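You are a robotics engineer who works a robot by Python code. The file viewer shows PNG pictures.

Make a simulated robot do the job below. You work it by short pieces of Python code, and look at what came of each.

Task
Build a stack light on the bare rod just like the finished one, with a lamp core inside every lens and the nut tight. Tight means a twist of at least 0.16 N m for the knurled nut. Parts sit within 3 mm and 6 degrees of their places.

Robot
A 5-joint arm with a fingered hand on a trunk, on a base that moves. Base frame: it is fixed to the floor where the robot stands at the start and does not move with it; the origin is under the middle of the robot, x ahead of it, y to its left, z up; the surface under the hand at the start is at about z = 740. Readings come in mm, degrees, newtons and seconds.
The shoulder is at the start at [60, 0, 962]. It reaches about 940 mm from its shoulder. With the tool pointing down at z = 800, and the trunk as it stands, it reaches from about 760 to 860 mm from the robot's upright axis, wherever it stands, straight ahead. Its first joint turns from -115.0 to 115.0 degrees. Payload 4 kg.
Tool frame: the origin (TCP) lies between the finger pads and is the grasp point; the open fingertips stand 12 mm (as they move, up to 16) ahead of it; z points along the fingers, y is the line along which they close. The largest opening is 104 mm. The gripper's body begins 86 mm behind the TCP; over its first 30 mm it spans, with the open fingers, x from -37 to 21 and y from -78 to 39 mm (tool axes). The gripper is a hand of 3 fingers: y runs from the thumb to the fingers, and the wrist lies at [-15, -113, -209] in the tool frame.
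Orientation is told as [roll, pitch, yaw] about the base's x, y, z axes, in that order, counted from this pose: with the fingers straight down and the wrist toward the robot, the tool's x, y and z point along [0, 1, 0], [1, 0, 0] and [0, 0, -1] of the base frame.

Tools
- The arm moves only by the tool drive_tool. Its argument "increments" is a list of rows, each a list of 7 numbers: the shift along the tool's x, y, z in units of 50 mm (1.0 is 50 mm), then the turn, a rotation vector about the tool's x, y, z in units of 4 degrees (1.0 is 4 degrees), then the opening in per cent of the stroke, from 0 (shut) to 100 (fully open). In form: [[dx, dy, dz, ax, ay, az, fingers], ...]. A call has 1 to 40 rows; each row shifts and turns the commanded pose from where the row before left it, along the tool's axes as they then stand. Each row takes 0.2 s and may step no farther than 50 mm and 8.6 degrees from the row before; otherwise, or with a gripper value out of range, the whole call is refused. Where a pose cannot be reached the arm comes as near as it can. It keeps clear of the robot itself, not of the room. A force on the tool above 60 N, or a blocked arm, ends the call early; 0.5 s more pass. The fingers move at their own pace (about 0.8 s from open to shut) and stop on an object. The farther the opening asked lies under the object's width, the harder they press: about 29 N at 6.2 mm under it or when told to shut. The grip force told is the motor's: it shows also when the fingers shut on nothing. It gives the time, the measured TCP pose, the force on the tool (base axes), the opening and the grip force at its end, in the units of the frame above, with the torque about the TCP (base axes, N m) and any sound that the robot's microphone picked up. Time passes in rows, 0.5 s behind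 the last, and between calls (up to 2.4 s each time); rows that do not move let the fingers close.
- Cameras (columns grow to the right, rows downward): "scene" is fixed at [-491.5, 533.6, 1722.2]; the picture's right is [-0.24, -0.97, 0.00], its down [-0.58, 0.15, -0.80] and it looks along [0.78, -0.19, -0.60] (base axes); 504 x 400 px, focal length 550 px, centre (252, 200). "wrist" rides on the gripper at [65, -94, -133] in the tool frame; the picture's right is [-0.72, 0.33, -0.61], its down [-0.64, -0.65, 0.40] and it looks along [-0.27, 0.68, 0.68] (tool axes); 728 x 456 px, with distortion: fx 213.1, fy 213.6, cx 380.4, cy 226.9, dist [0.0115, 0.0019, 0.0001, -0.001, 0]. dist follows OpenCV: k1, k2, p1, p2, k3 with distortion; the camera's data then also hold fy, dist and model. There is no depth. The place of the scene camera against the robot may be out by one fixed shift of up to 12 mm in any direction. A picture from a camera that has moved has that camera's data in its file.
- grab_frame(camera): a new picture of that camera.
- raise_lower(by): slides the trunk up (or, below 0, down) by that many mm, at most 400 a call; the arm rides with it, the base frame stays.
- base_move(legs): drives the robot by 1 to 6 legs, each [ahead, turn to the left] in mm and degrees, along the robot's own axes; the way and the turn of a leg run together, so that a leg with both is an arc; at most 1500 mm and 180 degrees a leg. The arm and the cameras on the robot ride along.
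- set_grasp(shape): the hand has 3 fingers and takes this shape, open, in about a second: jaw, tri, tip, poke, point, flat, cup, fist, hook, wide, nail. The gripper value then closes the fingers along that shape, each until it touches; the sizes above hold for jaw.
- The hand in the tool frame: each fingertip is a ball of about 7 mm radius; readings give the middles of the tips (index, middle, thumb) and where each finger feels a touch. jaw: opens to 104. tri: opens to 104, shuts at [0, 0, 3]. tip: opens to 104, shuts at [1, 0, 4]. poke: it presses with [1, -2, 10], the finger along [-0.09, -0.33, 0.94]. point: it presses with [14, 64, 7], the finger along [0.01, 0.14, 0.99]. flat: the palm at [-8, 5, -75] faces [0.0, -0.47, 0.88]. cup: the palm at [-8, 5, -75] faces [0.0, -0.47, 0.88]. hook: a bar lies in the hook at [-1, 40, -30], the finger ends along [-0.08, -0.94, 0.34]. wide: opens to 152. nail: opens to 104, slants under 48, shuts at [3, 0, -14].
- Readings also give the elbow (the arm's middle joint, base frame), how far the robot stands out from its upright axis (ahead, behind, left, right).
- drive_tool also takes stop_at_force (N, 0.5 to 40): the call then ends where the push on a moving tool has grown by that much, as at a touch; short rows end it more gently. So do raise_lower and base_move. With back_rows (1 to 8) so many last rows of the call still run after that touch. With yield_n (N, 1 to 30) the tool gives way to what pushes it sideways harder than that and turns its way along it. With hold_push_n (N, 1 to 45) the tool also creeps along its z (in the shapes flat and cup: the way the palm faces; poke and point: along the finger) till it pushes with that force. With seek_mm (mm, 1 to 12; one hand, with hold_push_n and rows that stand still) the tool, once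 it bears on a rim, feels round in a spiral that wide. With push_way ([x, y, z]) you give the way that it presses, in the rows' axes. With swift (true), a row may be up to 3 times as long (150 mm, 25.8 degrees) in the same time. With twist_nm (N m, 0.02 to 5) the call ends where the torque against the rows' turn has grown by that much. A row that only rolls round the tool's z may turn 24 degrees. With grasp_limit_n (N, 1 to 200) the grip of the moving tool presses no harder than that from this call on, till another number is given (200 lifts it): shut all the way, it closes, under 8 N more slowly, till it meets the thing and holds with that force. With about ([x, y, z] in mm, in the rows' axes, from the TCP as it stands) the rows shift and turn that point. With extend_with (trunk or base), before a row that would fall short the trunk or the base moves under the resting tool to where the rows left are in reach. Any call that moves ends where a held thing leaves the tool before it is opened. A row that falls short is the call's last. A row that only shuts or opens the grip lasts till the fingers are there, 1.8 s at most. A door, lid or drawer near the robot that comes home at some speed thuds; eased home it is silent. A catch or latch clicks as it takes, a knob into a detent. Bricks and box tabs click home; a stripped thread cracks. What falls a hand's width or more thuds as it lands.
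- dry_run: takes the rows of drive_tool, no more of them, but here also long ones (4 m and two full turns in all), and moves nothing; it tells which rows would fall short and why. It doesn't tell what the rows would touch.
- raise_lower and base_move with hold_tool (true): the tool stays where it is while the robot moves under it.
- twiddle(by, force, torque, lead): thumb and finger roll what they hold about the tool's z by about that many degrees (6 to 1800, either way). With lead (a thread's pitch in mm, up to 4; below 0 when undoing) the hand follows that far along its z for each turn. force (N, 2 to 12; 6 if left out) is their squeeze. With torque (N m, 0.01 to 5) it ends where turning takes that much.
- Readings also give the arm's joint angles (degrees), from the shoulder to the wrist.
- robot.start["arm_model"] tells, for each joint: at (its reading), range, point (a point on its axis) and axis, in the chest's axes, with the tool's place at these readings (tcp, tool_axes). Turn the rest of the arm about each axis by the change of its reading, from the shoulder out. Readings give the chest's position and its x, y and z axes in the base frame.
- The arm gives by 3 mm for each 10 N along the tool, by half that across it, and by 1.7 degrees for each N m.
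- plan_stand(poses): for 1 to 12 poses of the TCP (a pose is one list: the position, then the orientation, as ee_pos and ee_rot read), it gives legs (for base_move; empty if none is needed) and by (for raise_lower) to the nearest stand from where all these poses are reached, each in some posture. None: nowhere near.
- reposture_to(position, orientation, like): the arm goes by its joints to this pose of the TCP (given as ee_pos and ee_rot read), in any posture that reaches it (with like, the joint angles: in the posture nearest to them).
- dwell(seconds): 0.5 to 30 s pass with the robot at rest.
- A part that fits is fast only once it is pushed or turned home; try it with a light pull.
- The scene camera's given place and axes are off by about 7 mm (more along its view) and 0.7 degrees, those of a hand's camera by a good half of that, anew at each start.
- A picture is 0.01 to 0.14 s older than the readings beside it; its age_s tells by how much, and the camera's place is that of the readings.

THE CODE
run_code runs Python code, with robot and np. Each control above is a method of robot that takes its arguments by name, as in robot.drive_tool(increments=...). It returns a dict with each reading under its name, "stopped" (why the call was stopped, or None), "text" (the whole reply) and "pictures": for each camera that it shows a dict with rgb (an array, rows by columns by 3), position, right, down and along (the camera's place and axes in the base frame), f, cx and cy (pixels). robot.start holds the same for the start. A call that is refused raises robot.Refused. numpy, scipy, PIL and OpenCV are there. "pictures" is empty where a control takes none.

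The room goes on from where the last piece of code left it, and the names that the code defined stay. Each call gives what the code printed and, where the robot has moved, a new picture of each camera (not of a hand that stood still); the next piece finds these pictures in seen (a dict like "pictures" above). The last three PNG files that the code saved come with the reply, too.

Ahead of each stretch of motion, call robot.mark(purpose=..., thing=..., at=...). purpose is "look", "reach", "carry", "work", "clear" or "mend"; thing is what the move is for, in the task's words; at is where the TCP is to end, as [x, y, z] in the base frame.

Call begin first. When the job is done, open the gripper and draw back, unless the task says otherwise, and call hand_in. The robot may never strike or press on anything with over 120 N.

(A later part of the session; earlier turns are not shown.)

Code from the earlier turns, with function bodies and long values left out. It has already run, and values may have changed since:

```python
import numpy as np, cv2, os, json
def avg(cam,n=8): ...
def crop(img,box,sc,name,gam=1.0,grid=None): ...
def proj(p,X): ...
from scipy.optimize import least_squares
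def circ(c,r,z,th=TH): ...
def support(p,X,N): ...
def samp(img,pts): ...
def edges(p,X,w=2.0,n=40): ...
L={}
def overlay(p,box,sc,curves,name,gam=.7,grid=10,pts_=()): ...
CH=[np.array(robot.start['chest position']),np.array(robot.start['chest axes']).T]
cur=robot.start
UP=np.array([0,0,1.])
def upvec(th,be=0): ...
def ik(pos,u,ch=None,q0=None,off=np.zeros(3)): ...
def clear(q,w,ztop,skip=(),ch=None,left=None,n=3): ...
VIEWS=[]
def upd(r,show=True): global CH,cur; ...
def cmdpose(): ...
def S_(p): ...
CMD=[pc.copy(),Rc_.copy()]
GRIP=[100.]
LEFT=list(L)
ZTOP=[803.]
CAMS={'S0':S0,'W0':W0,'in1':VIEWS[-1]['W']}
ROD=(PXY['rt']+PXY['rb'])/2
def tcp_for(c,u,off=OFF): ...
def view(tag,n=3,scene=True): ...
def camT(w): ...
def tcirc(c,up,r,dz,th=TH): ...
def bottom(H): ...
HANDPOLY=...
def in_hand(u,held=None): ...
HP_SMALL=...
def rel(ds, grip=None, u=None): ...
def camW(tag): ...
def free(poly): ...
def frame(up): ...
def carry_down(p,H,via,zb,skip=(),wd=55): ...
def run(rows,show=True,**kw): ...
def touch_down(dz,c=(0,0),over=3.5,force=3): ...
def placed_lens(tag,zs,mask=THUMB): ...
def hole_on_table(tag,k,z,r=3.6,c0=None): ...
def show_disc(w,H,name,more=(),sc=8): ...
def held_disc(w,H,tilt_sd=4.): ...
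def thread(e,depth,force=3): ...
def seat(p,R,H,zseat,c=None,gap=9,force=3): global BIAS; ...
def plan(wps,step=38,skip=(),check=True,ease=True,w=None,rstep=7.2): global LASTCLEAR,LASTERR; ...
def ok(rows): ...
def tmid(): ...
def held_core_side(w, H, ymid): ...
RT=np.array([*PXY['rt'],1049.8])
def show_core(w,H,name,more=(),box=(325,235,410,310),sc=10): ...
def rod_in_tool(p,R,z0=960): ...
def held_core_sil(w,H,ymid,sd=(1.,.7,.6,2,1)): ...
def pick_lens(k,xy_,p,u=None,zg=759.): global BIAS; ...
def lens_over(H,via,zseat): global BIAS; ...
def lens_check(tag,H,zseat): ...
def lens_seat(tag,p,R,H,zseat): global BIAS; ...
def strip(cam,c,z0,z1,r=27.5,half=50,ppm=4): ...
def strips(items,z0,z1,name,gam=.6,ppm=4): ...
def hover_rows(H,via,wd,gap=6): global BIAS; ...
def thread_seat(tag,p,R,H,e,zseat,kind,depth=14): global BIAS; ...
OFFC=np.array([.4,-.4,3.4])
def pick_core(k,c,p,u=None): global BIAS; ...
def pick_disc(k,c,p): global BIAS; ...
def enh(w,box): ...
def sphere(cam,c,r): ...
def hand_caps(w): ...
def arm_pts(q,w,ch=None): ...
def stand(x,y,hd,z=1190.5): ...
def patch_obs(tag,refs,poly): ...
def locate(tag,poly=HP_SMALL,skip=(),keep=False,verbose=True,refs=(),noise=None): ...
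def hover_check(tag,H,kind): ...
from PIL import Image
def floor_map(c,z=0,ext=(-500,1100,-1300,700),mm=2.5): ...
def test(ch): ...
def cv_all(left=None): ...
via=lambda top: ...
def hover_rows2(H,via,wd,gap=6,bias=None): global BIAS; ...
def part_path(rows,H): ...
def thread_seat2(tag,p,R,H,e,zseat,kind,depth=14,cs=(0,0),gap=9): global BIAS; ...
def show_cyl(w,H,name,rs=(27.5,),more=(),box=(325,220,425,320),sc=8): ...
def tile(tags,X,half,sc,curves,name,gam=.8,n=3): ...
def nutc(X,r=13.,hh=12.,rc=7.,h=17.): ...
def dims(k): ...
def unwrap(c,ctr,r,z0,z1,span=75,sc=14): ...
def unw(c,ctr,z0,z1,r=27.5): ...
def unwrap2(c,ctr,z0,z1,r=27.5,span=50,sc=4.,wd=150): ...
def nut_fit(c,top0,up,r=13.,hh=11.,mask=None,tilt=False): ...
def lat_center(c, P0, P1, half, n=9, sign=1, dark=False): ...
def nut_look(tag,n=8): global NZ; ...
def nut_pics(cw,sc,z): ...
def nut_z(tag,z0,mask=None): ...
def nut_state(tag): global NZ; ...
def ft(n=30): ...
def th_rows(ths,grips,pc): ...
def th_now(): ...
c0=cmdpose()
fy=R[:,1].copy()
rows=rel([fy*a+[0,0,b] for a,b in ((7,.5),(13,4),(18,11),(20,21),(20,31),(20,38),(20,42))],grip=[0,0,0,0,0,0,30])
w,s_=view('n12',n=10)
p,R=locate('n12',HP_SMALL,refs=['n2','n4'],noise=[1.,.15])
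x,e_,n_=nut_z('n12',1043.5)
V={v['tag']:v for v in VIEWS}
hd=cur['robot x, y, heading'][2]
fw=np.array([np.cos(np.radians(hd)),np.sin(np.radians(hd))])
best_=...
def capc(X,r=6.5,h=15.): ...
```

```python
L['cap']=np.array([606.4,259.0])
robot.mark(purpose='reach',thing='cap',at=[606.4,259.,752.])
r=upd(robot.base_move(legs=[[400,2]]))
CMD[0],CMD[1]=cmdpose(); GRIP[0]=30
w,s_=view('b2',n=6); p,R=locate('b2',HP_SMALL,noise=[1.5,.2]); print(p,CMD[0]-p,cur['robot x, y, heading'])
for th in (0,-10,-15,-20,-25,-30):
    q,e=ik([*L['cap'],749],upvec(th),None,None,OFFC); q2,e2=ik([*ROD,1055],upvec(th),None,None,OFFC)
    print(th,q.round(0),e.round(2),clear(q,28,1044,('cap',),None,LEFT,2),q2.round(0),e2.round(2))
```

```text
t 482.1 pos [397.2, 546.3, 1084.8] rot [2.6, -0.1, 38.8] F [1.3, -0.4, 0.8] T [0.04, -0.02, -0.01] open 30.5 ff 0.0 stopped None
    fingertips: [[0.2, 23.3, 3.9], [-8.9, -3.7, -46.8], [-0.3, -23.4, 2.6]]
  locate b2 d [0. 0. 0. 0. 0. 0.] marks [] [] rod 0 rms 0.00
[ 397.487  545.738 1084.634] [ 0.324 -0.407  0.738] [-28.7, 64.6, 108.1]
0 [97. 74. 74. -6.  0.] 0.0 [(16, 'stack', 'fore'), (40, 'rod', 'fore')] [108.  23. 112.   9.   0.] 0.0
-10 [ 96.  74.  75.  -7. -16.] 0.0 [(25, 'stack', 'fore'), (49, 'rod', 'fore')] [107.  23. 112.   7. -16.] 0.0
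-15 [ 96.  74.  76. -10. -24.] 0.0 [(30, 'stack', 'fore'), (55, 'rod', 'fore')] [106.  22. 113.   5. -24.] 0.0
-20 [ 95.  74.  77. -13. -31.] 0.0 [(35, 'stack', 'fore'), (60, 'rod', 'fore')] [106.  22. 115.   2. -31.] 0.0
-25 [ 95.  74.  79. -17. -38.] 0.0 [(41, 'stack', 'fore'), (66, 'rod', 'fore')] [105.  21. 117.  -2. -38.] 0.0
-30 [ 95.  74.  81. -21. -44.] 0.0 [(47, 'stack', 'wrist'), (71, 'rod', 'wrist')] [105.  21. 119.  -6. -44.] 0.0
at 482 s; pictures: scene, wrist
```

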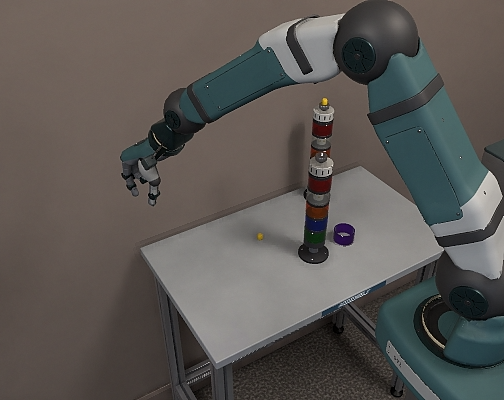

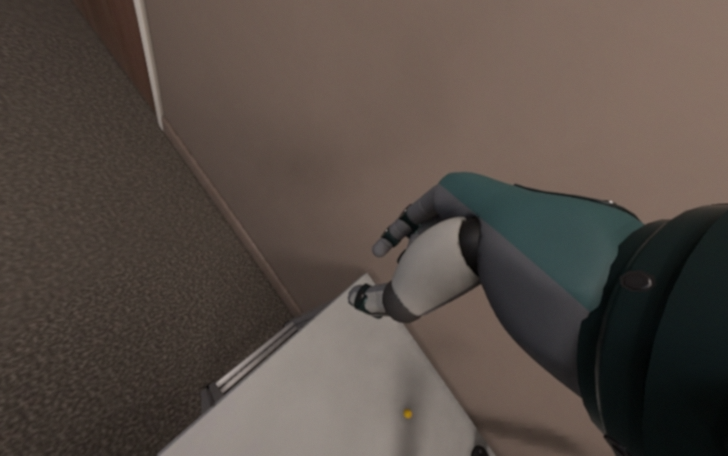

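```python
UC=upvec(-20); B0=np.array([.2,-.4,.5]); BIAS=B0.copy(); OC=np.array([0.,-.3,3.5])
g=tcp_for([*L['cap'],748.5],UC,OC)
rows=plan([([490,440,1000],upvec(-10),29),([580,305,860],UC,27),(g+[-1,3,55],UC,26),(g+[0,0,24],UC,26)],step=42)
if ok(rows) and min(c[0] for c in LASTCLEAR if c[1]!='cap')>28:
    run(rows)
    w,s_=view('p19',n=6); p,R=locate('p19',HP_SMALL,noise=[1.,.15]); print(p,CMD[0]-p,cur['fingertips'])
    c=camW('p19'); overlay(c,(335,240,405,310),13,capc(np.array([*L['cap'],740.]),7,14.3),'a.png',.7,10)
```

```text
rows 14 ikerr 0.00 clear [(15, 'cap', 'f1', 1.0), (36, 'stack', 'fore', 0.97), (60, 'rod', 'fore', 1.0), (122, 'wall', 'f1', 0.74)]
t 485.4 pos [607.5, 260.7, 774.5] [-20.1, 0.0, 37.3] F [-0.4, -0.2, -0.3] T [0.01, -0.02, 0.01] open 27.1 ff 0.1 touch None    cmd-meas [-1.377 -0.954  1.783]
  locate p19 d [0. 0. 0. 0. 0. 0.] marks [] [] rod 0 rms 0.00
[607.059 260.636 773.855] [-0.936 -0.89   2.429] [[0.3, 21.5, 3.8], [-8.9, -3.7, -46.8], [0.3, -21.0, 2.6]]
at 485 s; pictures: scene, wrist, a.png
```

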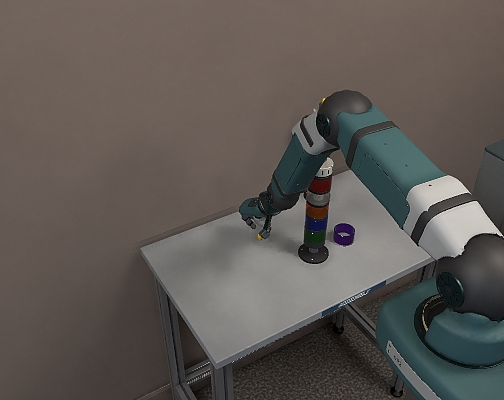

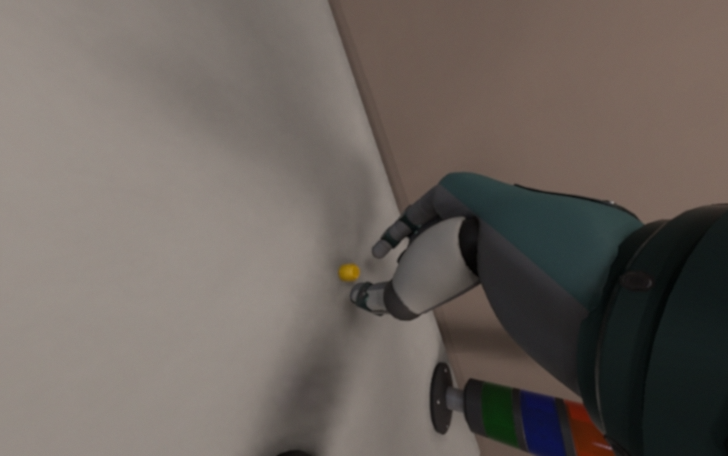

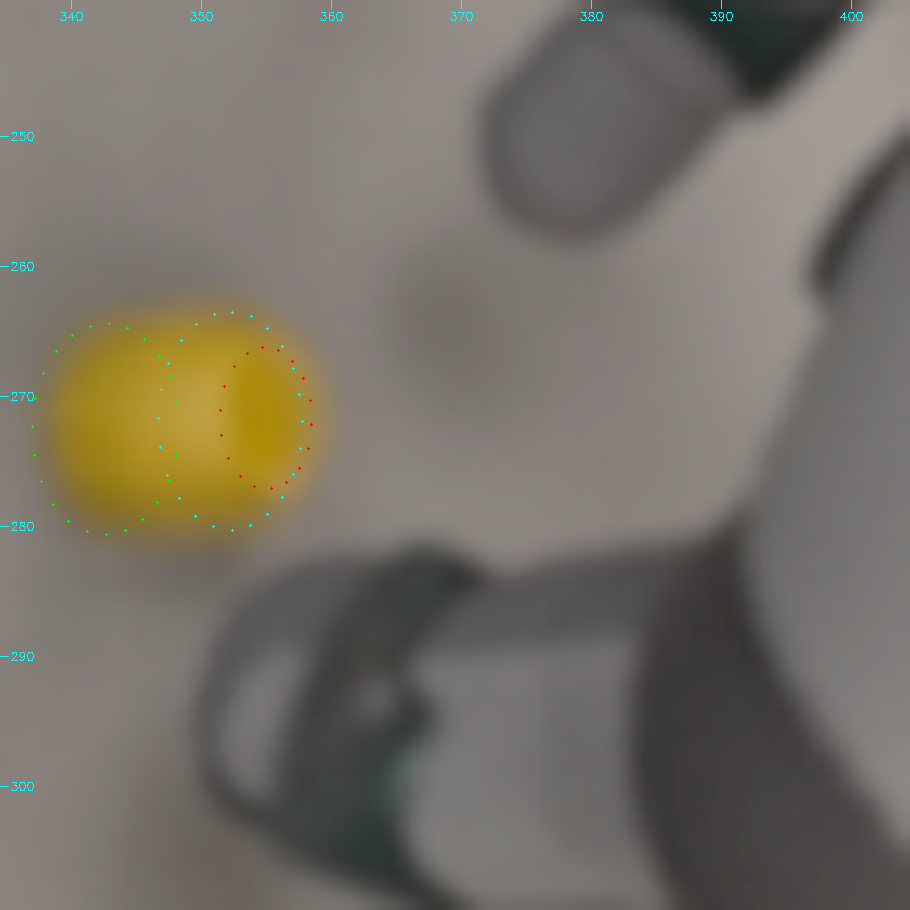

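```python
def cap_pts(b,up,r=7.,h=14.3):
    return np.concatenate([tcirc(b,up,r,0),tcirc(b,up,r,h-4.3),tcirc(b,up,r-.7,h-1.9),tcirc(b,up,r-2.3,h)])
def cap_fit(c,b0,up,free_size=False,mask=None):
    e1,e2=frame(up); x=np.array([0,0,7.,14.3])
    # yellowness picture, so that shadows and fingers do not count as edges
    a=c['f32']; yl=np.clip((a[...,0]+a[...,1])/2-a[...,2],0,None)/(a.mean(2)+20)*150; cc=dict(c); cc['f32']=np.dstack([yl]*3); cc['rgb']=np.clip(cc['f32'],0,255).astype(np.uint8)
    for w in (3,2,1.5):
        X=cap_pts(b0+e1*x[0]+e2*x[1],up,x[2],x[3]); e,N,g=edges(cc,X,w,48)
        if mask is not None: k=mask(e); e,N=e[k],N[k]
        def r(x): return np.r_[support(cc,cap_pts(b0+e1*x[0]+e2*x[1],up,x[2],x[3]),N)-(e*N).sum(1),(x[2]-7)/(5 if free_size else 1.),(x[3]-14.3)/(5 if free_size else .3)]
        o=least_squares(r,x,loss='soft_l1',f_scale=.25); x=o.x
    return b0+e1*x[0]+e2*x[1],x[2:],np.median(np.abs(o.fun)),len(e)
b,sz,e_,n_=cap_fit(camW('p19'),np.array([*L['cap'],740.]),UP); print(b,sz,e_,n_)
print(cap_fit(camW('p19'),np.array([*L['cap'],740.]),UP,True))
BIAS=CMD[0]-p
g=tcp_for([*b[:2],748.3],UC,OC); d=g-p+.5*(B0-BIAS)*[1,1,1]; print(d)
touch_down(-d[2],d[:2],over=0.5,force=2)
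w,s_=view('p20',n=6,scene=False); p,R=locate('p20',HP_SMALL,noise=[1.,.15])
b2,sz,e_,n_=cap_fit(camW('p20'),b,UP); print(b2,sz,e_,n_,'pinch point of cap in tool',R.T@(b2+[0,0,8.3]-p),p,CMD[0]-p)
overlay(camW('p20'),(340,235,410,305),13,capc(b2,7,14.3),'a.png',.7,10)
```

```text
[607.826 258.799 740.   ] [ 6.826 13.266] 0.13088493386067057 48
(array([608.072, 258.745, 740.   ]), array([ 6.948, 12.78 ]), np.float64(0.06711169951617535), 48)
[  0.853  -0.456 -23.23 ]
t 487.4 pos [608.4, 260.7, 753.0] [-20.2, 0.0, 37.2] F [-0.1, 0.2, 0.0] T [-0.01, -0.01, 0.0] open 27.0 ff 0.1 touch None    cmd-meas [-1.424 -1.41   0.053]
  locate p20 d [0. 0. 0. 0. 0. 0.] marks [] [] rod 0 rms 0.00
[607.57  258.296 740.   ] [ 7.007 13.446] 0.13076374190553253 48 pinch point of cap in tool [ 1.243 -0.958  4.526] [608.096 259.188 752.977] [-1.12   0.102  0.076]
at 487 s; pictures: scene, wrist, a.png
```

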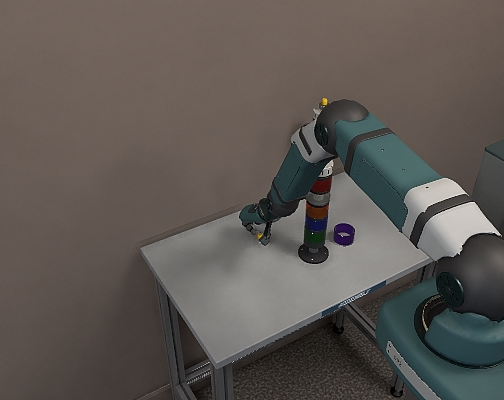

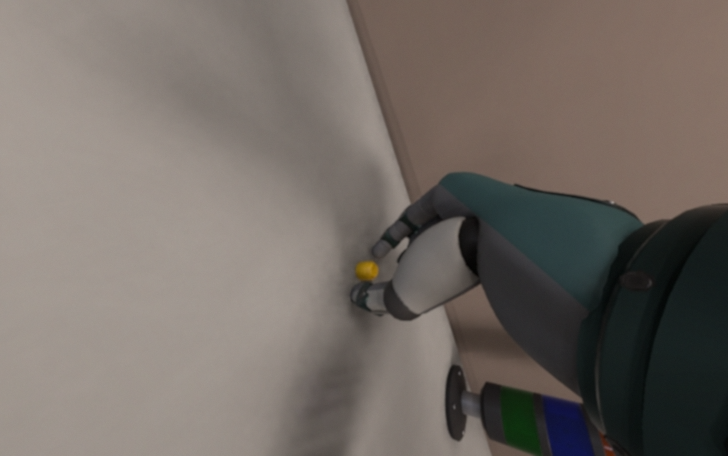

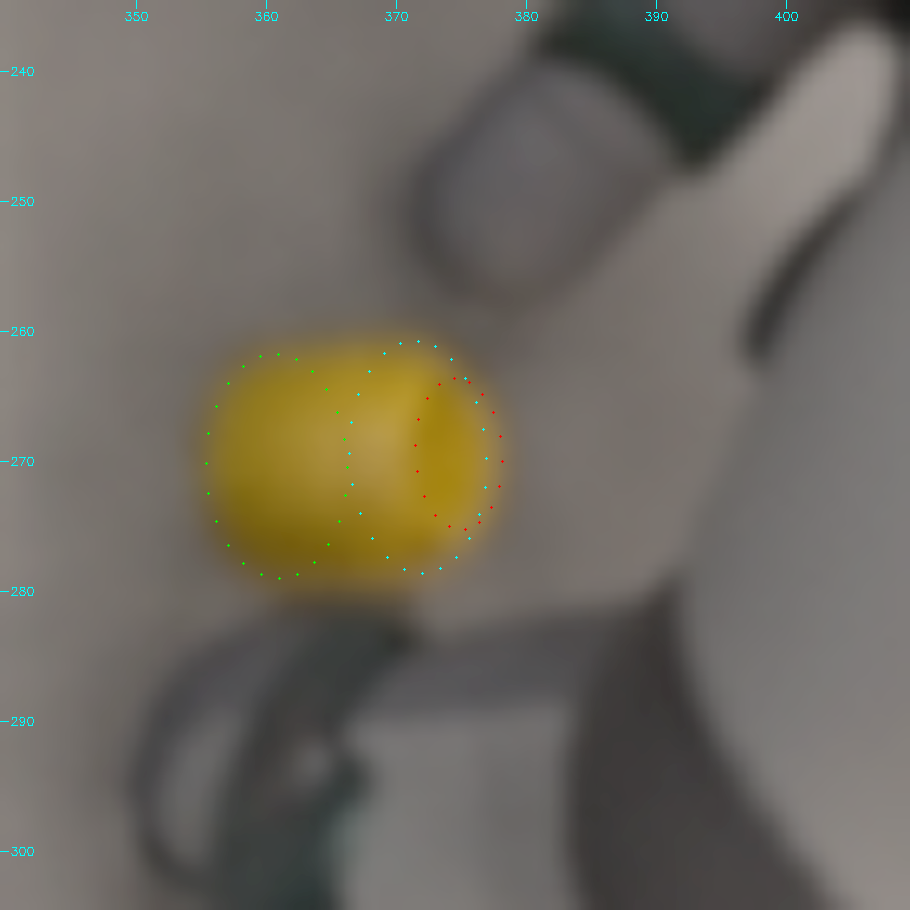

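```python
BIAS=CMD[0]-p; hx=R[:,0].copy(); hx[2]=0; hx/=np.linalg.norm(hx); hy=R[:,1]
c=hx*.6-hy*.2
r=run(rel([c-[0,0,z] for z in (.6,1.3,2.0)]),stop_at_force=2)
run([[0,0,0,0,0,0,0]],grasp_limit_n=9)
w,s_=view('g_cap',n=8,scene=False); p,R=locate('g_cap',HP_SMALL,noise=[1.,.15]); print(p,CMD[0]-p,cur['fingertips'],cur['touch'])
b3,sz,e_,n_=cap_fit(camW('g_cap'),b2,UP,mask=lambda e:e[:,1]<276); print(b3,sz,e_,n_,'bottom in tool',R.T@(b3-p),'8 up',R.T@(b3+[0,0,8]-p))
overlay(camW('g_cap'),(340,235,410,305),13,capc(b3,7,14),'a.png',.7,10)
```

```text
t 488.5 pos [606.1, 259.3, 753.4] [-20.2, 0.0, 37.2] F [0.2, -0.2, 1.0] T [-0.03, -0.04, -0.02] open 27.0 ff 0.0 touch [None, None, [3.4, -25.5, 12.1]] | STOP: stopped in row 3: the force on the tool changed by as much as was aske  cmd-meas [ 0.513  0.334 -0.607]
t 489.2 pos [607.6, 260.4, 753.3] [-20.1, 0.0, 37.3] F [0.0, 0.1, 0.9] T [0.01, 0.02, 0.01] open 10.8 ff 1.3 touch [[1.6, 10.6, 7.6], None, [-0.6, -9.8, 7.6]]   ['mean force: [0.09, -0.06, 1.09]'] cmd-meas [-0.987 -0.766 -0.507]
  locate g_cap d [0. 0. 0. 0. 0. 0.] marks [] [] rod 0 rms 0.00
[607.497 259.885 753.14 ] [-0.885 -0.251 -0.347] [[-0.1, 14.2, 4.0], [-8.9, -3.7, -46.8], [-0.7, -13.6, 3.2]] [[1.6, 10.6, 7.6], None, [-0.6, -9.8, 7.6]]
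[609.018 259.238 740.   ] [ 6.526 14.274] 0.23500030679758765 37 bottom in tool [ 3.166  0.809 12.834] 8 up [0.418 0.814 5.321]
at 489 s; pictures: scene, wrist, a.png
```

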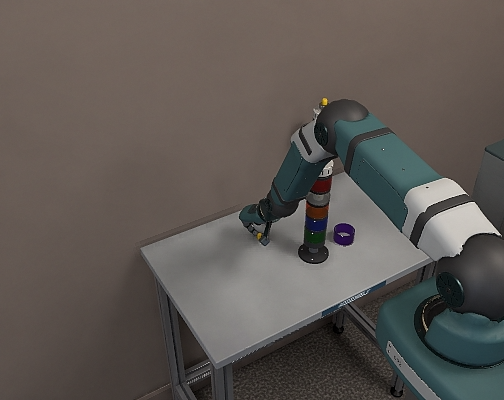

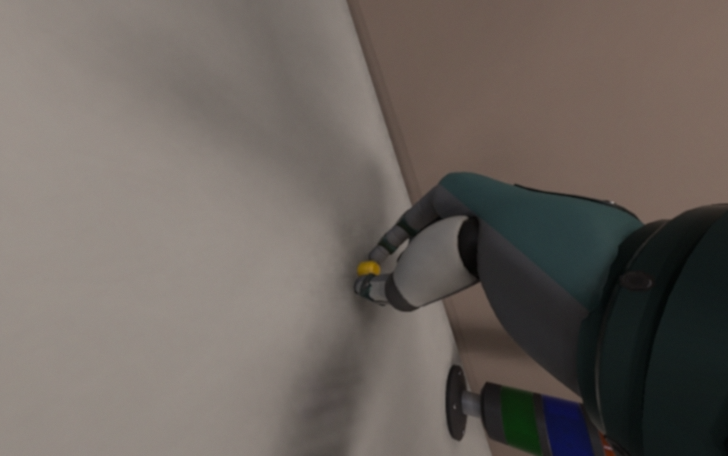

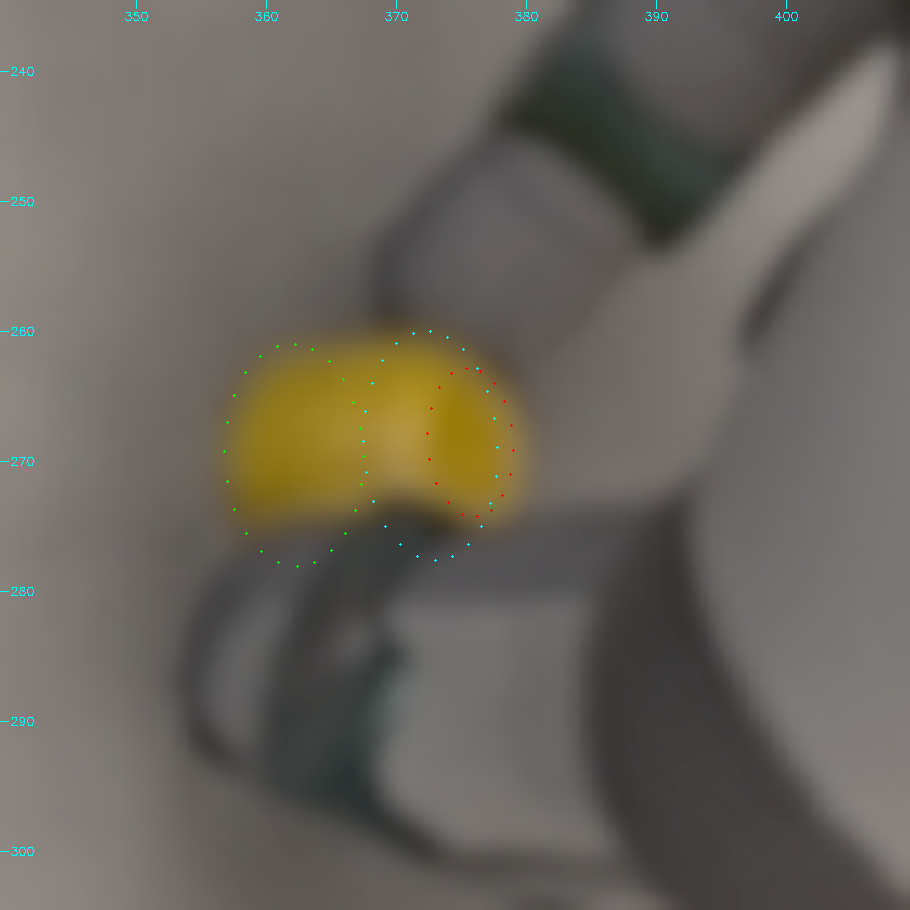

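```python
run(rel([[0,0,.4],[0,0,.4]],grip=0),grasp_limit_n=13)
w,s_=view('g_cap2',n=8,scene=False); p,R=locate('g_cap2',HP_SMALL,noise=[1.,.15]); print(p,CMD[0]-p,cur['fingertips'],cur['touch'])
b3,sz,e_,n_=cap_fit(camW('g_cap2'),b3,UP,mask=lambda e:e[:,1]<273); print(b3,sz,e_,n_,'bottom in tool',R.T@(b3-p),'8 up',R.T@(b3+[0,0,8]-p))
overlay(camW('g_cap2'),(340,235,410,305),13,capc(b3,7,14),'a.png',.7,10)
```

```text
t 490.1 pos [607.7, 260.3, 752.9] [-20.1, 0.0, 37.2] F [-0.4, -0.1, -0.5] T [0.01, 0.02, -0.04] open 12.4 ff 5.5 touch [[-1.5, 8.0, 4.1], None, [-1.0, -7.0, 3.3]]    cmd-meas [-1.087 -0.666  0.293]
  locate g_cap2 d [0. 0. 0. 0. 0. 0.] marks [] [] rod 0 rms 0.00
[607.63  259.767 752.734] [-1.017 -0.133  0.459] [[0.8, 11.8, 4.1], [-9.1, -3.7, -53.4], [0.0, -13.0, 3.2]] [[-1.5, 8.0, 4.1], None, [-1.0, -7.0, 3.3]]
[610.068 258.089 740.   ] [ 6.782 14.225] 0.18244224522226204 29 bottom in tool [ 1.734  0.919 12.926] 8 up [-1.014  0.924  5.412]
at 490 s; pictures: scene, wrist, a.png
```

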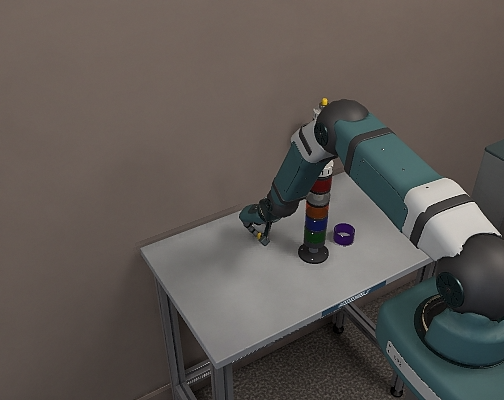

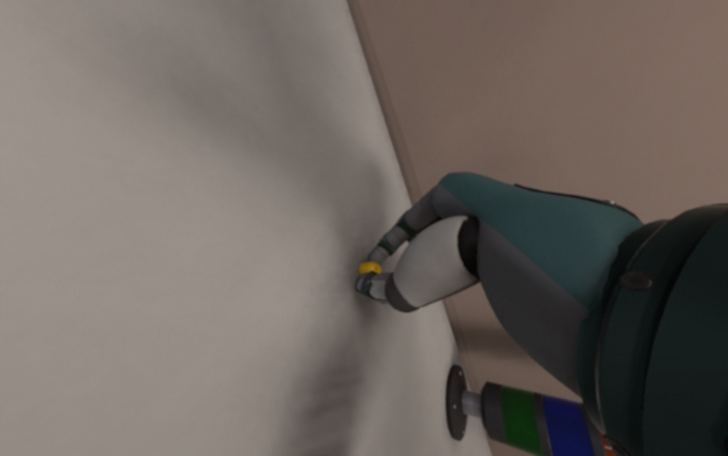

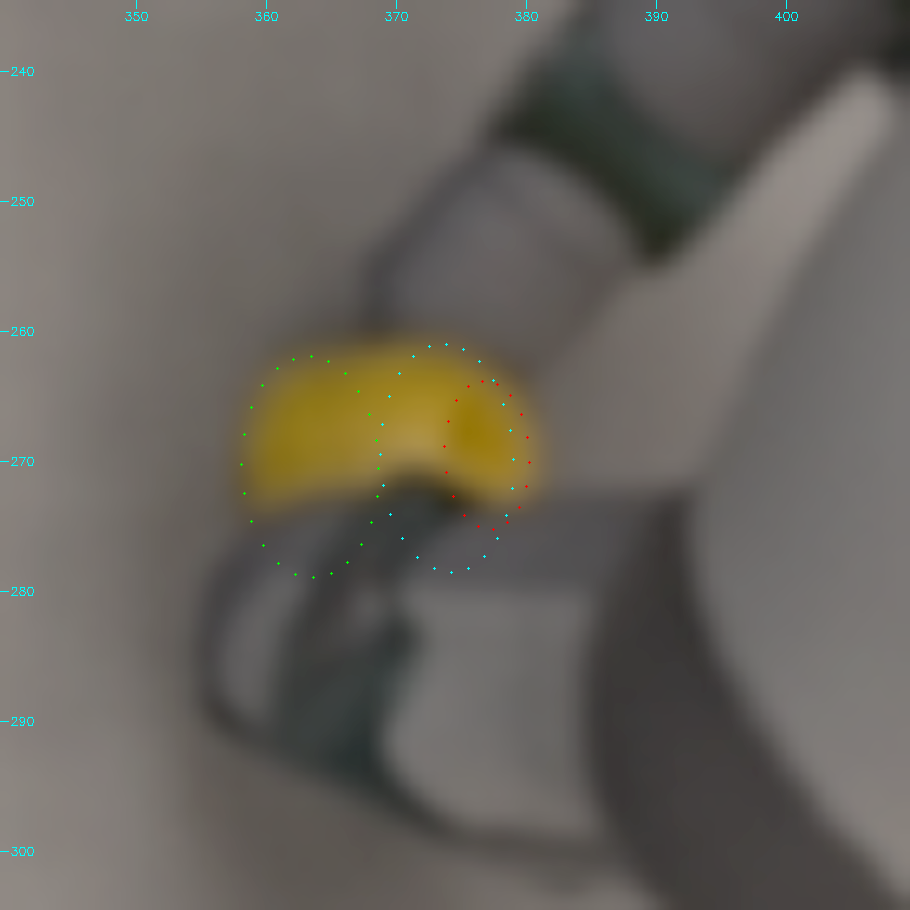

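```python
w2,_=view('g_cap3',n=8,scene=False); p,R=locate('g_cap3',HP_SMALL,noise=[1.,.15])
def ymom(w):
    a=w['f32'][250:290,350:390]; yl=np.clip((a[...,0]+a[...,1])/2-a[...,2]-15,0,None); Y,X=np.mgrid[250:290,350:390]; return np.array([(yl*X).sum(),(yl*Y).sum()])/yl.sum()
print([ymom(CAMS[t]) for t in ('p20','g_cap','g_cap2','g_cap3')])
print(cap_fit(camW('g_cap3'),b3,UP,mask=lambda e:e[:,1]<273))
```

```text
locate g_cap3 d [0. 0. 0. 0. 0. 0.] marks [] [] rod 0 rms 0.00
[array([367.06 , 269.773]), array([368.483, 267.64 ]), array([369.775, 267.164]), array([369.78 , 267.166])]
(array([610.098, 258.053, 740.   ]), array([ 6.758, 14.222]), np.float64(0.24096199424315046), 28)
at 490 s; pictures: none, as the robot has not moved
```

```python
LEFT.remove('cap'); BIAS=CMD[0]-p
upT=R.T@UP; HC=dict(top=np.array([2.1,.35,12.2])+upT*14,up=upT,h=14.)
robot.mark(purpose='carry',thing='cap',at=[514.4,138.,1055.5])
run(rel([[0,0,3],[0,0,10],[0,0,20],[0,0,28]]))
w,_=view('k0',n=8,scene=False); print(ymom(w),cur['fingertips'],cur['touch'])
overlay(camT(w),(340,235,410,305),13,[(cap_pts(bottom(HC),upT)[::3],(0,255,0))],'a.png',.7,10)
```

```text
t 491.3 pos [608.0, 260.1, 779.2] [-20.1, 0.0, 37.3] F [-0.2, 0.7, 0.0] T [-0.03, 0.01, -0.02] open 12.4 ff 5.7 touch [[-1.1, 8.0, 4.1], None, [-1.1, -7.4, 3.1]]    cmd-meas [-1.387 -0.467  1.993]
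[369.071 267.129] [[0.8, 11.8, 4.1], [-8.7, -2.5, -58.0], [-0.1, -11.8, 2.8]] [[-1.1, 8.0, 4.1], None, [-1.1, -7.4, 3.1]]
at 491 s; pictures: scene, wrist, a.png
```

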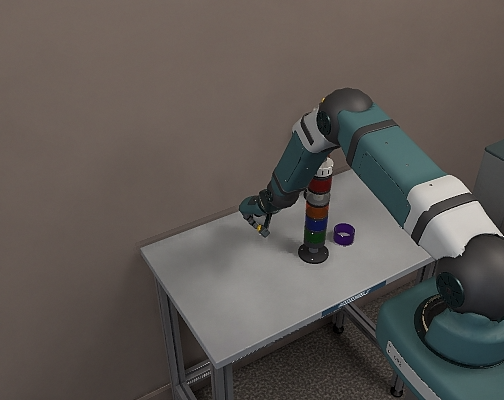

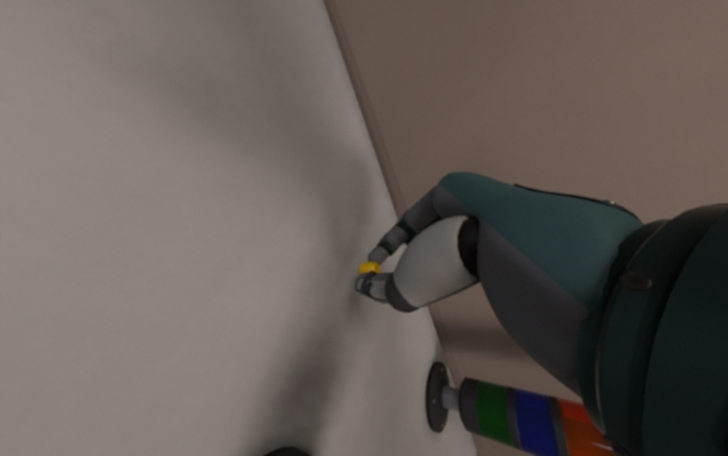

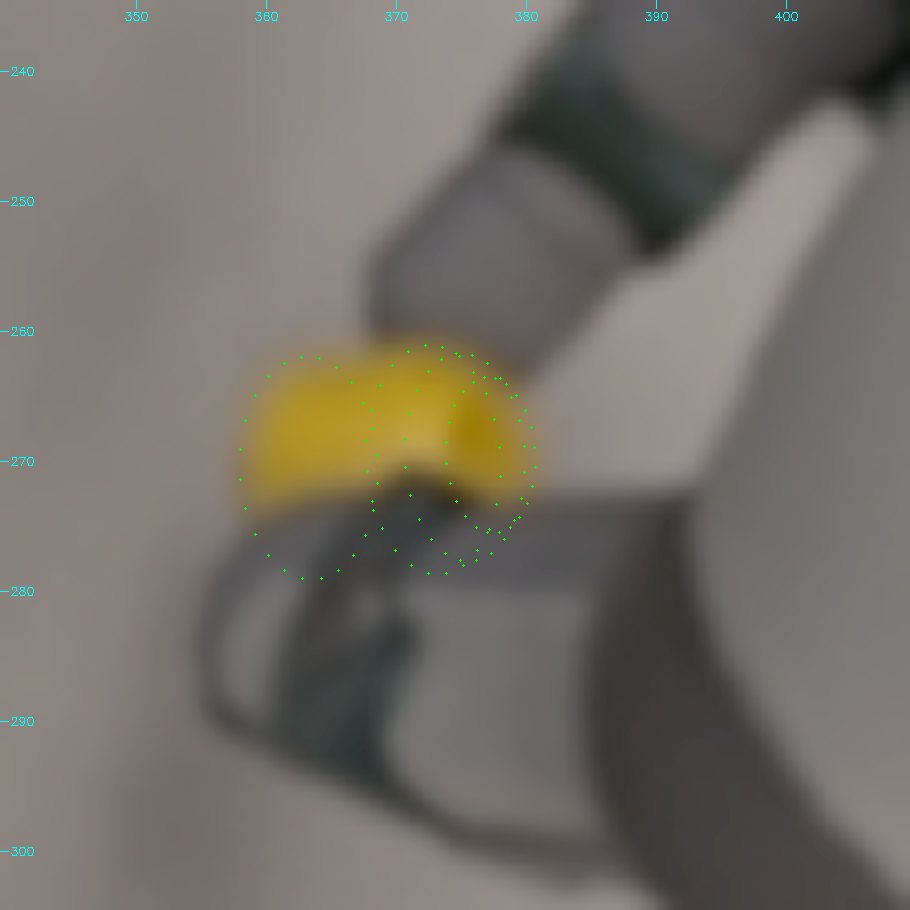

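```python
H=HC; p=CMD[0]-B0
rows,g=hover_rows2(H,lambda g:[([598,258,900],H['up'],None),([570,230,1025],H['up'],None),([530,166,g[2]+17],H['up'],None)],14,gap=5,bias=[-.3,-.4,.6])
part_path(rows,H)
if ok(rows) and LASTCLEAR[0][0]>5:
    run(rows)
    w,s_=view('k1',n=10); p,R=locate('k1',HP_SMALL,noise=[1.,.15]); print(p,CMD[0]-p,cur['fingertips'],cur['touch'],ymom(w))
    e=p+R@bottom(H)-RT; print('bottom-tip',e,R@H['up'])
    tw=lambda X:(X-p)@R
    overlay(camT(w),(320,235,400,315),11,[(cap_pts(bottom(H),H['up'])[::4],(0,255,0)),(tw(circ(RT[:2],13,1043.6)),(255,255,0)),(tw(circ(RT[:2],2.9,1043.6)),(0,255,255)),(tw(circ(RT[:2],2.6,RT[2])),(255,0,255))],'a.png',.7,10)
    crop(s_['rgb'],(295,125,350,180),14,'b.png',.7,10)
```

```text
rows 13 ikerr 0.00 clear [(17, 'rod', 'f1', 1.0), (21, 'stack', 'f1', 1.0), (96, 'flange', 'th', 0.0), (105, 'wall', 'f1', 0.07)]
[608. 258. 779.] 153 | [607. 258. 803.] 152 | [605. 258. 838.] 150 | [601. 257. 873.] 147 | [597. 255. 907.] 144 | [591. 250. 941.] 136 | [584. 242. 974.] 125 | [ 574.  231. 1006.] 111 | [ 562.  215. 1035.] 91 | [ 549.  193. 1058.] 66 | [ 533.  166. 1072.] 34 | [ 520.  146. 1068.] 10 | [ 514.  138. 1064.] 0 | [ 514.  138. 1060.] 0 | [ 514.  138. 1057.] 0 | [ 514.  138. 1055.] 0 | 
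t 494.9 pos [514.2, 139.8, 1068.2] [-20.1, 0.2, 27.2] F [-0.6, -0.9, 0.8] T [-0.02, -0.04, -0.01] open 12.6 ff 5.2 touch [[-1.0, 8.9, 2.7], None, [-1.4, -6.4, 2.9]]    cmd-meas [-1.458 -0.507 -0.62 ]
  locate k1 d [ 0.069  0.197  0.057  0.026 -0.015  0.019] marks ['s1', 's2'] [] rod 0 rms 0.19
[ 513.574  139.774 1068.083] [-0.832 -0.481 -0.502] [[0.8, 11.8, 4.1], [-9.0, -1.7, -58.6], [0.0, -11.7, 2.1]] [[-1.0, 8.9, 2.7], None, [-1.4, -6.4, 2.9]] [371.489 267.414]
bottom-tip [0.501 0.072 6.101] [0.003 0.    1.   ]
at 495 s; pictures: scene, wrist, a.png, b.png
```

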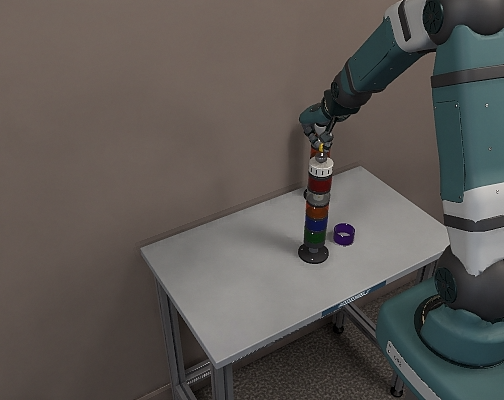

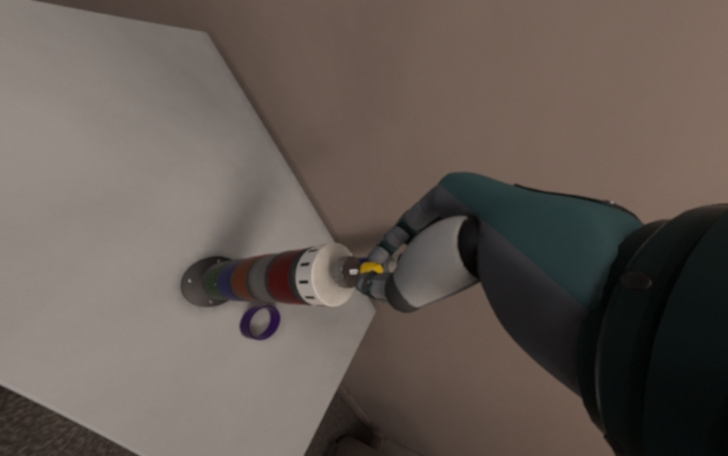

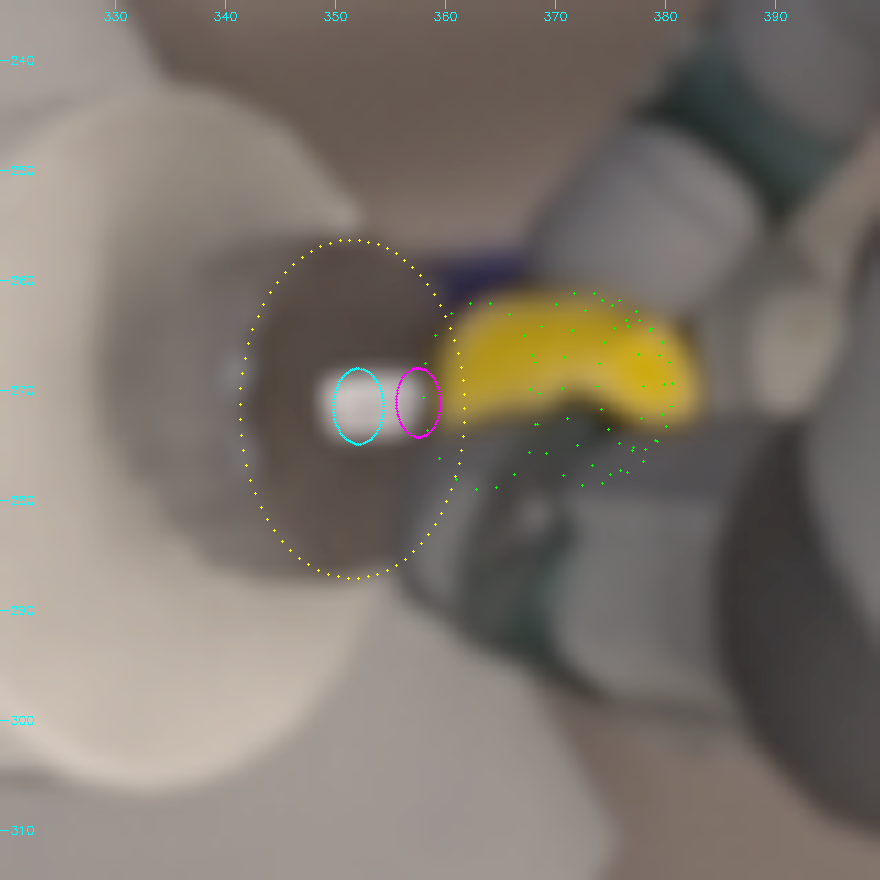

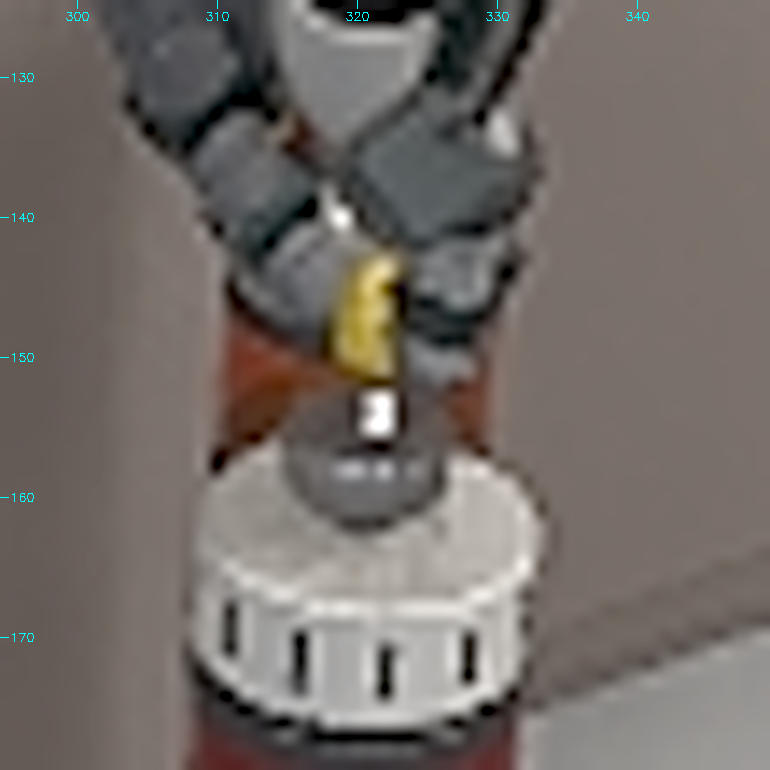

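```python
def yel(c):
    a=c['f32']; yl=np.clip(np.minimum(a[...,0],a[...,1]*1.25)-a[...,2],0,None); cc=dict(c); cc['f32']=np.dstack([yl]*3).astype(np.float32); cc['rgb']=np.clip(cc['f32'],0,255).astype(np.uint8); return cc
sc=S_(avg('scene',16)[0]); cw=camW('k1')
ims=[crop(np.clip(CAMS[t]['f32']/CAMS[t]['f32'][243:250,378:386].mean()*110,0,255).astype(np.uint8),(350,252,390,282),13,None,1,10) for t in ('g_cap2','k0','k1')]
ys=[crop(yel(CAMS[t])['rgb'],(350,252,390,282),13,None,.6,10) for t in ('g_cap2','k0','k1')]
Image.fromarray(np.vstack([np.hstack(ims),np.hstack(ys)])).save('a.png')
bw=p+R@bottom(H); upw=R@H['up']
Image.fromarray(np.hstack([overlay(sc,(311,138,333,162),30,[(cap_pts(bw,upw)[::4],(0,255,0)),(circ(RT[:2],2.6,RT[2])[::3],(255,0,255))],None,.8,5),overlay(yel(sc),(311,138,333,162),30,[(cap_pts(bw,upw)[::4],(0,255,0))],None,.8,5)])).save('b.png')
for nm,v in (('hx',np.cross(R[:,1],UP)*-1),('hy',R[:,1]),('up',UP)):
    print(nm,v.round(2),'wrist px/mm',proj(cw,bw+v)[0]-proj(cw,bw)[0],'scene',proj(sc,bw+v)[0]-proj(sc,bw)[0])
```

```text
hx [-0.46  0.89 -0.  ] wrist px/mm [-0.608 -0.768] scene [-0.305  0.153]
hy [ 0.89  0.46 -0.  ] wrist px/mm [ 0.453 -0.948] scene [-0.32  -0.175]
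up [0. 0. 1.] wrist px/mm [ 0.93 -0.06] scene [ 0.031 -0.376]
at 495 s; pictures: a.png, b.png
```

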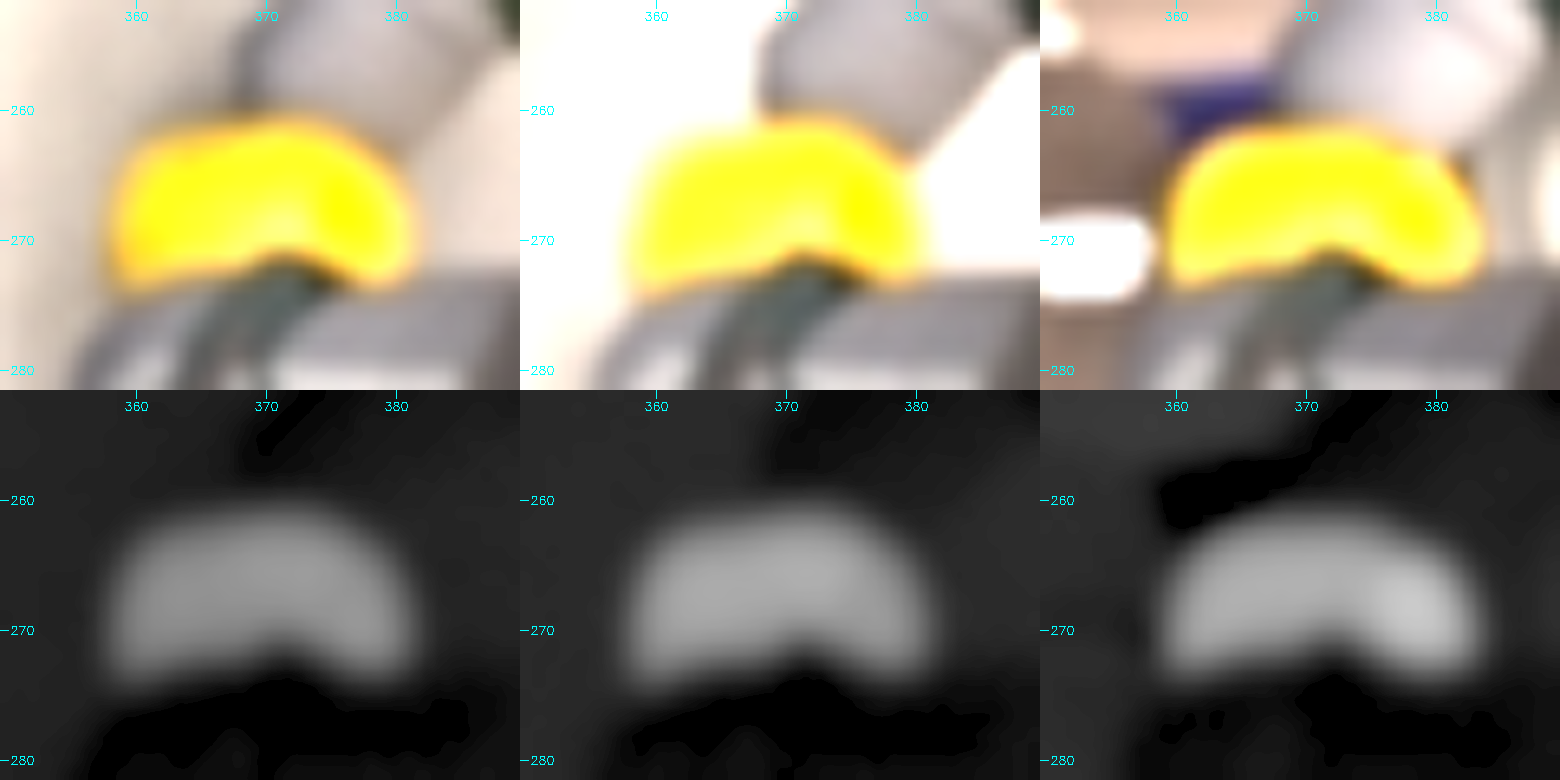

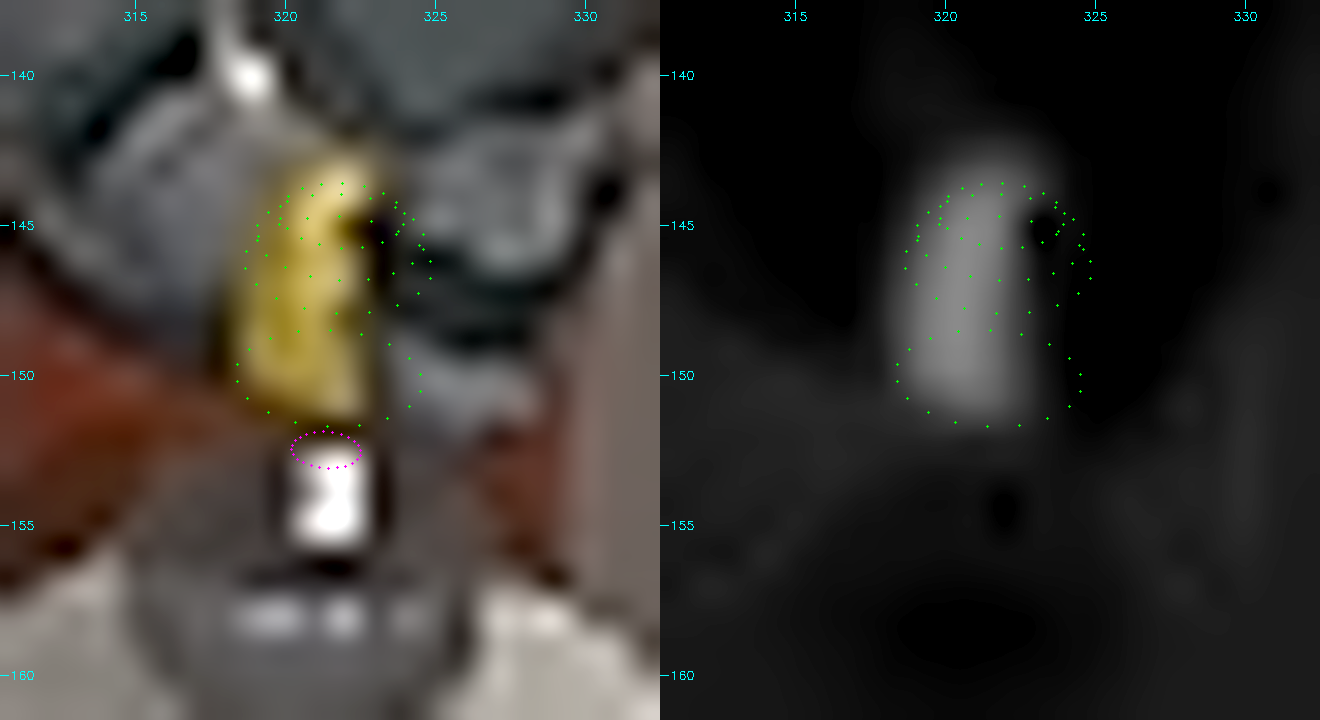

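```python
def half_edges(c,X,mask,n=60,w=3.5):
    # outline points where the yellowness falls to half, along the model's normals
    cc=yel(c); uv=proj(c,X); out=[]
    for a in np.arange(n)*2*np.pi/n:
        N=np.array([np.cos(a),np.sin(a)]); s=uv@N; k=s>s.max()-.12; u=uv[k].mean(0)
        t=np.arange(-w,w+.01,.1); I=samp(cc['f32'],u+t[:,None]*N)[:,0]
        hi=I[:12].max(); lo=I[-6:].mean()
        if hi-lo<15: continue
        j=np.where(I>(hi+lo)/2)[0].max(); e=u+t[j]*N
        if mask(e,N): out.append((e,N))
    return np.array([o[0] for o in out]),np.array([o[1] for o in out])
def fitcap(cams,b0,up0,axes,size=(7,14.),free=False,pri=None,sg=(.15,.15)):
    x=np.r_[0,0,0,0,0,size].astype(float)
    def get(x):
        up=up0+axes[0]*np.radians(x[3])+axes[1]*np.radians(x[4]); up/=np.linalg.norm(up); m=b0+up0*7+axes[0]*x[0]+axes[1]*x[1]+up0*x[2]
        return m-up*7,up
    for it in range(3):
        E=[(c,)+half_edges(c,cap_pts(*get(x),x[5],x[6]),m,w=w_) for c,m,w_ in cams]
        def r(x): return np.concatenate([(support(c,cap_pts(*get(x),x[5],x[6]),N)-(e*N).sum(1))/(s*np.sqrt(len(e)/6)) for (c,e,N),s in zip(E,sg)]+[pri(x),(x[5:]-size)/(3 if free else .05)])
        o=least_squares(r,x,loss='soft_l1'); x=o.x
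    return x,get(x),np.sqrt(np.diag(np.linalg.inv(o.jac.T@o.jac))),[len(e[1]) for e in E]
hy=R[:,1].copy(); hx=-np.cross(hy,UP)
mW=lambda e,N:(e[1]<271.5 and N[1]<.15)
x0,_,sd,n=fitcap([(camW('p20'),lambda e,N:True,3.5)],b2,UP,[hx,hy],free=True,pri=lambda x:np.r_[x[2]/.05,x[3:5]/.1]); print('p20',x0,n); SZ=x0[5:]
for t in ('g_cap2','k0','k1'):
    c=camT(CAMS[t]); u_=H['up']; ax=[-np.cross([0,1,0],u_),np.array([0,1.,0])]; ax[0]=ax[0]*np.sign(ax[0][0])
    x,_,sd,n=fitcap([(c,mW,3.5)],bottom(H),u_,ax,SZ,pri=lambda x:np.r_[x[0]/1.5,x[1]/.4,x[2]/1.5,x[3]/10,x[4]/3]); print(t,x.round(2),sd.round(1),n)
mS=lambda e,N:e[0]<322.2
x,(bw2,up2),sd,n=fitcap([(cw,mW,3.5),(sc,mS,2.2)],bw,upw,[hx,hy],SZ,pri=lambda x:np.r_[x[0]/1.5,x[1]/.4,x[2]/1.5,x[3]/10,x[4]/3],sg=(.15,.25)); print('both',x.round(2),sd.round(1),n,'bottom-tip',bw2-RT,up2)
Image.fromarray(np.hstack([overlay(sc,(311,138,333,162),25,[(cap_pts(bw2,up2,*SZ)[::4],(0,255,0))],None,.8,5),overlay(cw,(345,250,390,290),15,[(cap_pts(bw2,up2,*SZ)[::3],(0,255,0))],None,.8,5)])).save('b.png')
```

```text
p20 [-0.206  0.068  0.     0.001 -0.001  6.908 13.526] [60]
g_cap2 [-0.55 -0.11  0.35  1.14 -0.78  6.92 13.53] [0.4 0.4 0.4 2.8 2.6 0.1 0. ] [31]
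k0 [-0.64 -0.05  0.15  2.44  0.24  6.91 13.53] [0.4 0.4 0.4 2.7 2.6 0.  0. ] [32]
k1 [-0.87 -0.55  1.77 -1.87 -1.36  6.94 13.56] [0.7 0.7 0.8 3.2 2.9 0.1 0.1] [31]
both [-0.87 -0.51  1.74 -1.3  -1.53  6.95 13.57] [0.7 0.6 0.7 3.1 2.9 0.1 0.1] [31, 30] bottom-tip [ 0.543 -0.707  7.846] [-0.011 -0.032  0.999]
at 495 s; pictures: b.png
```

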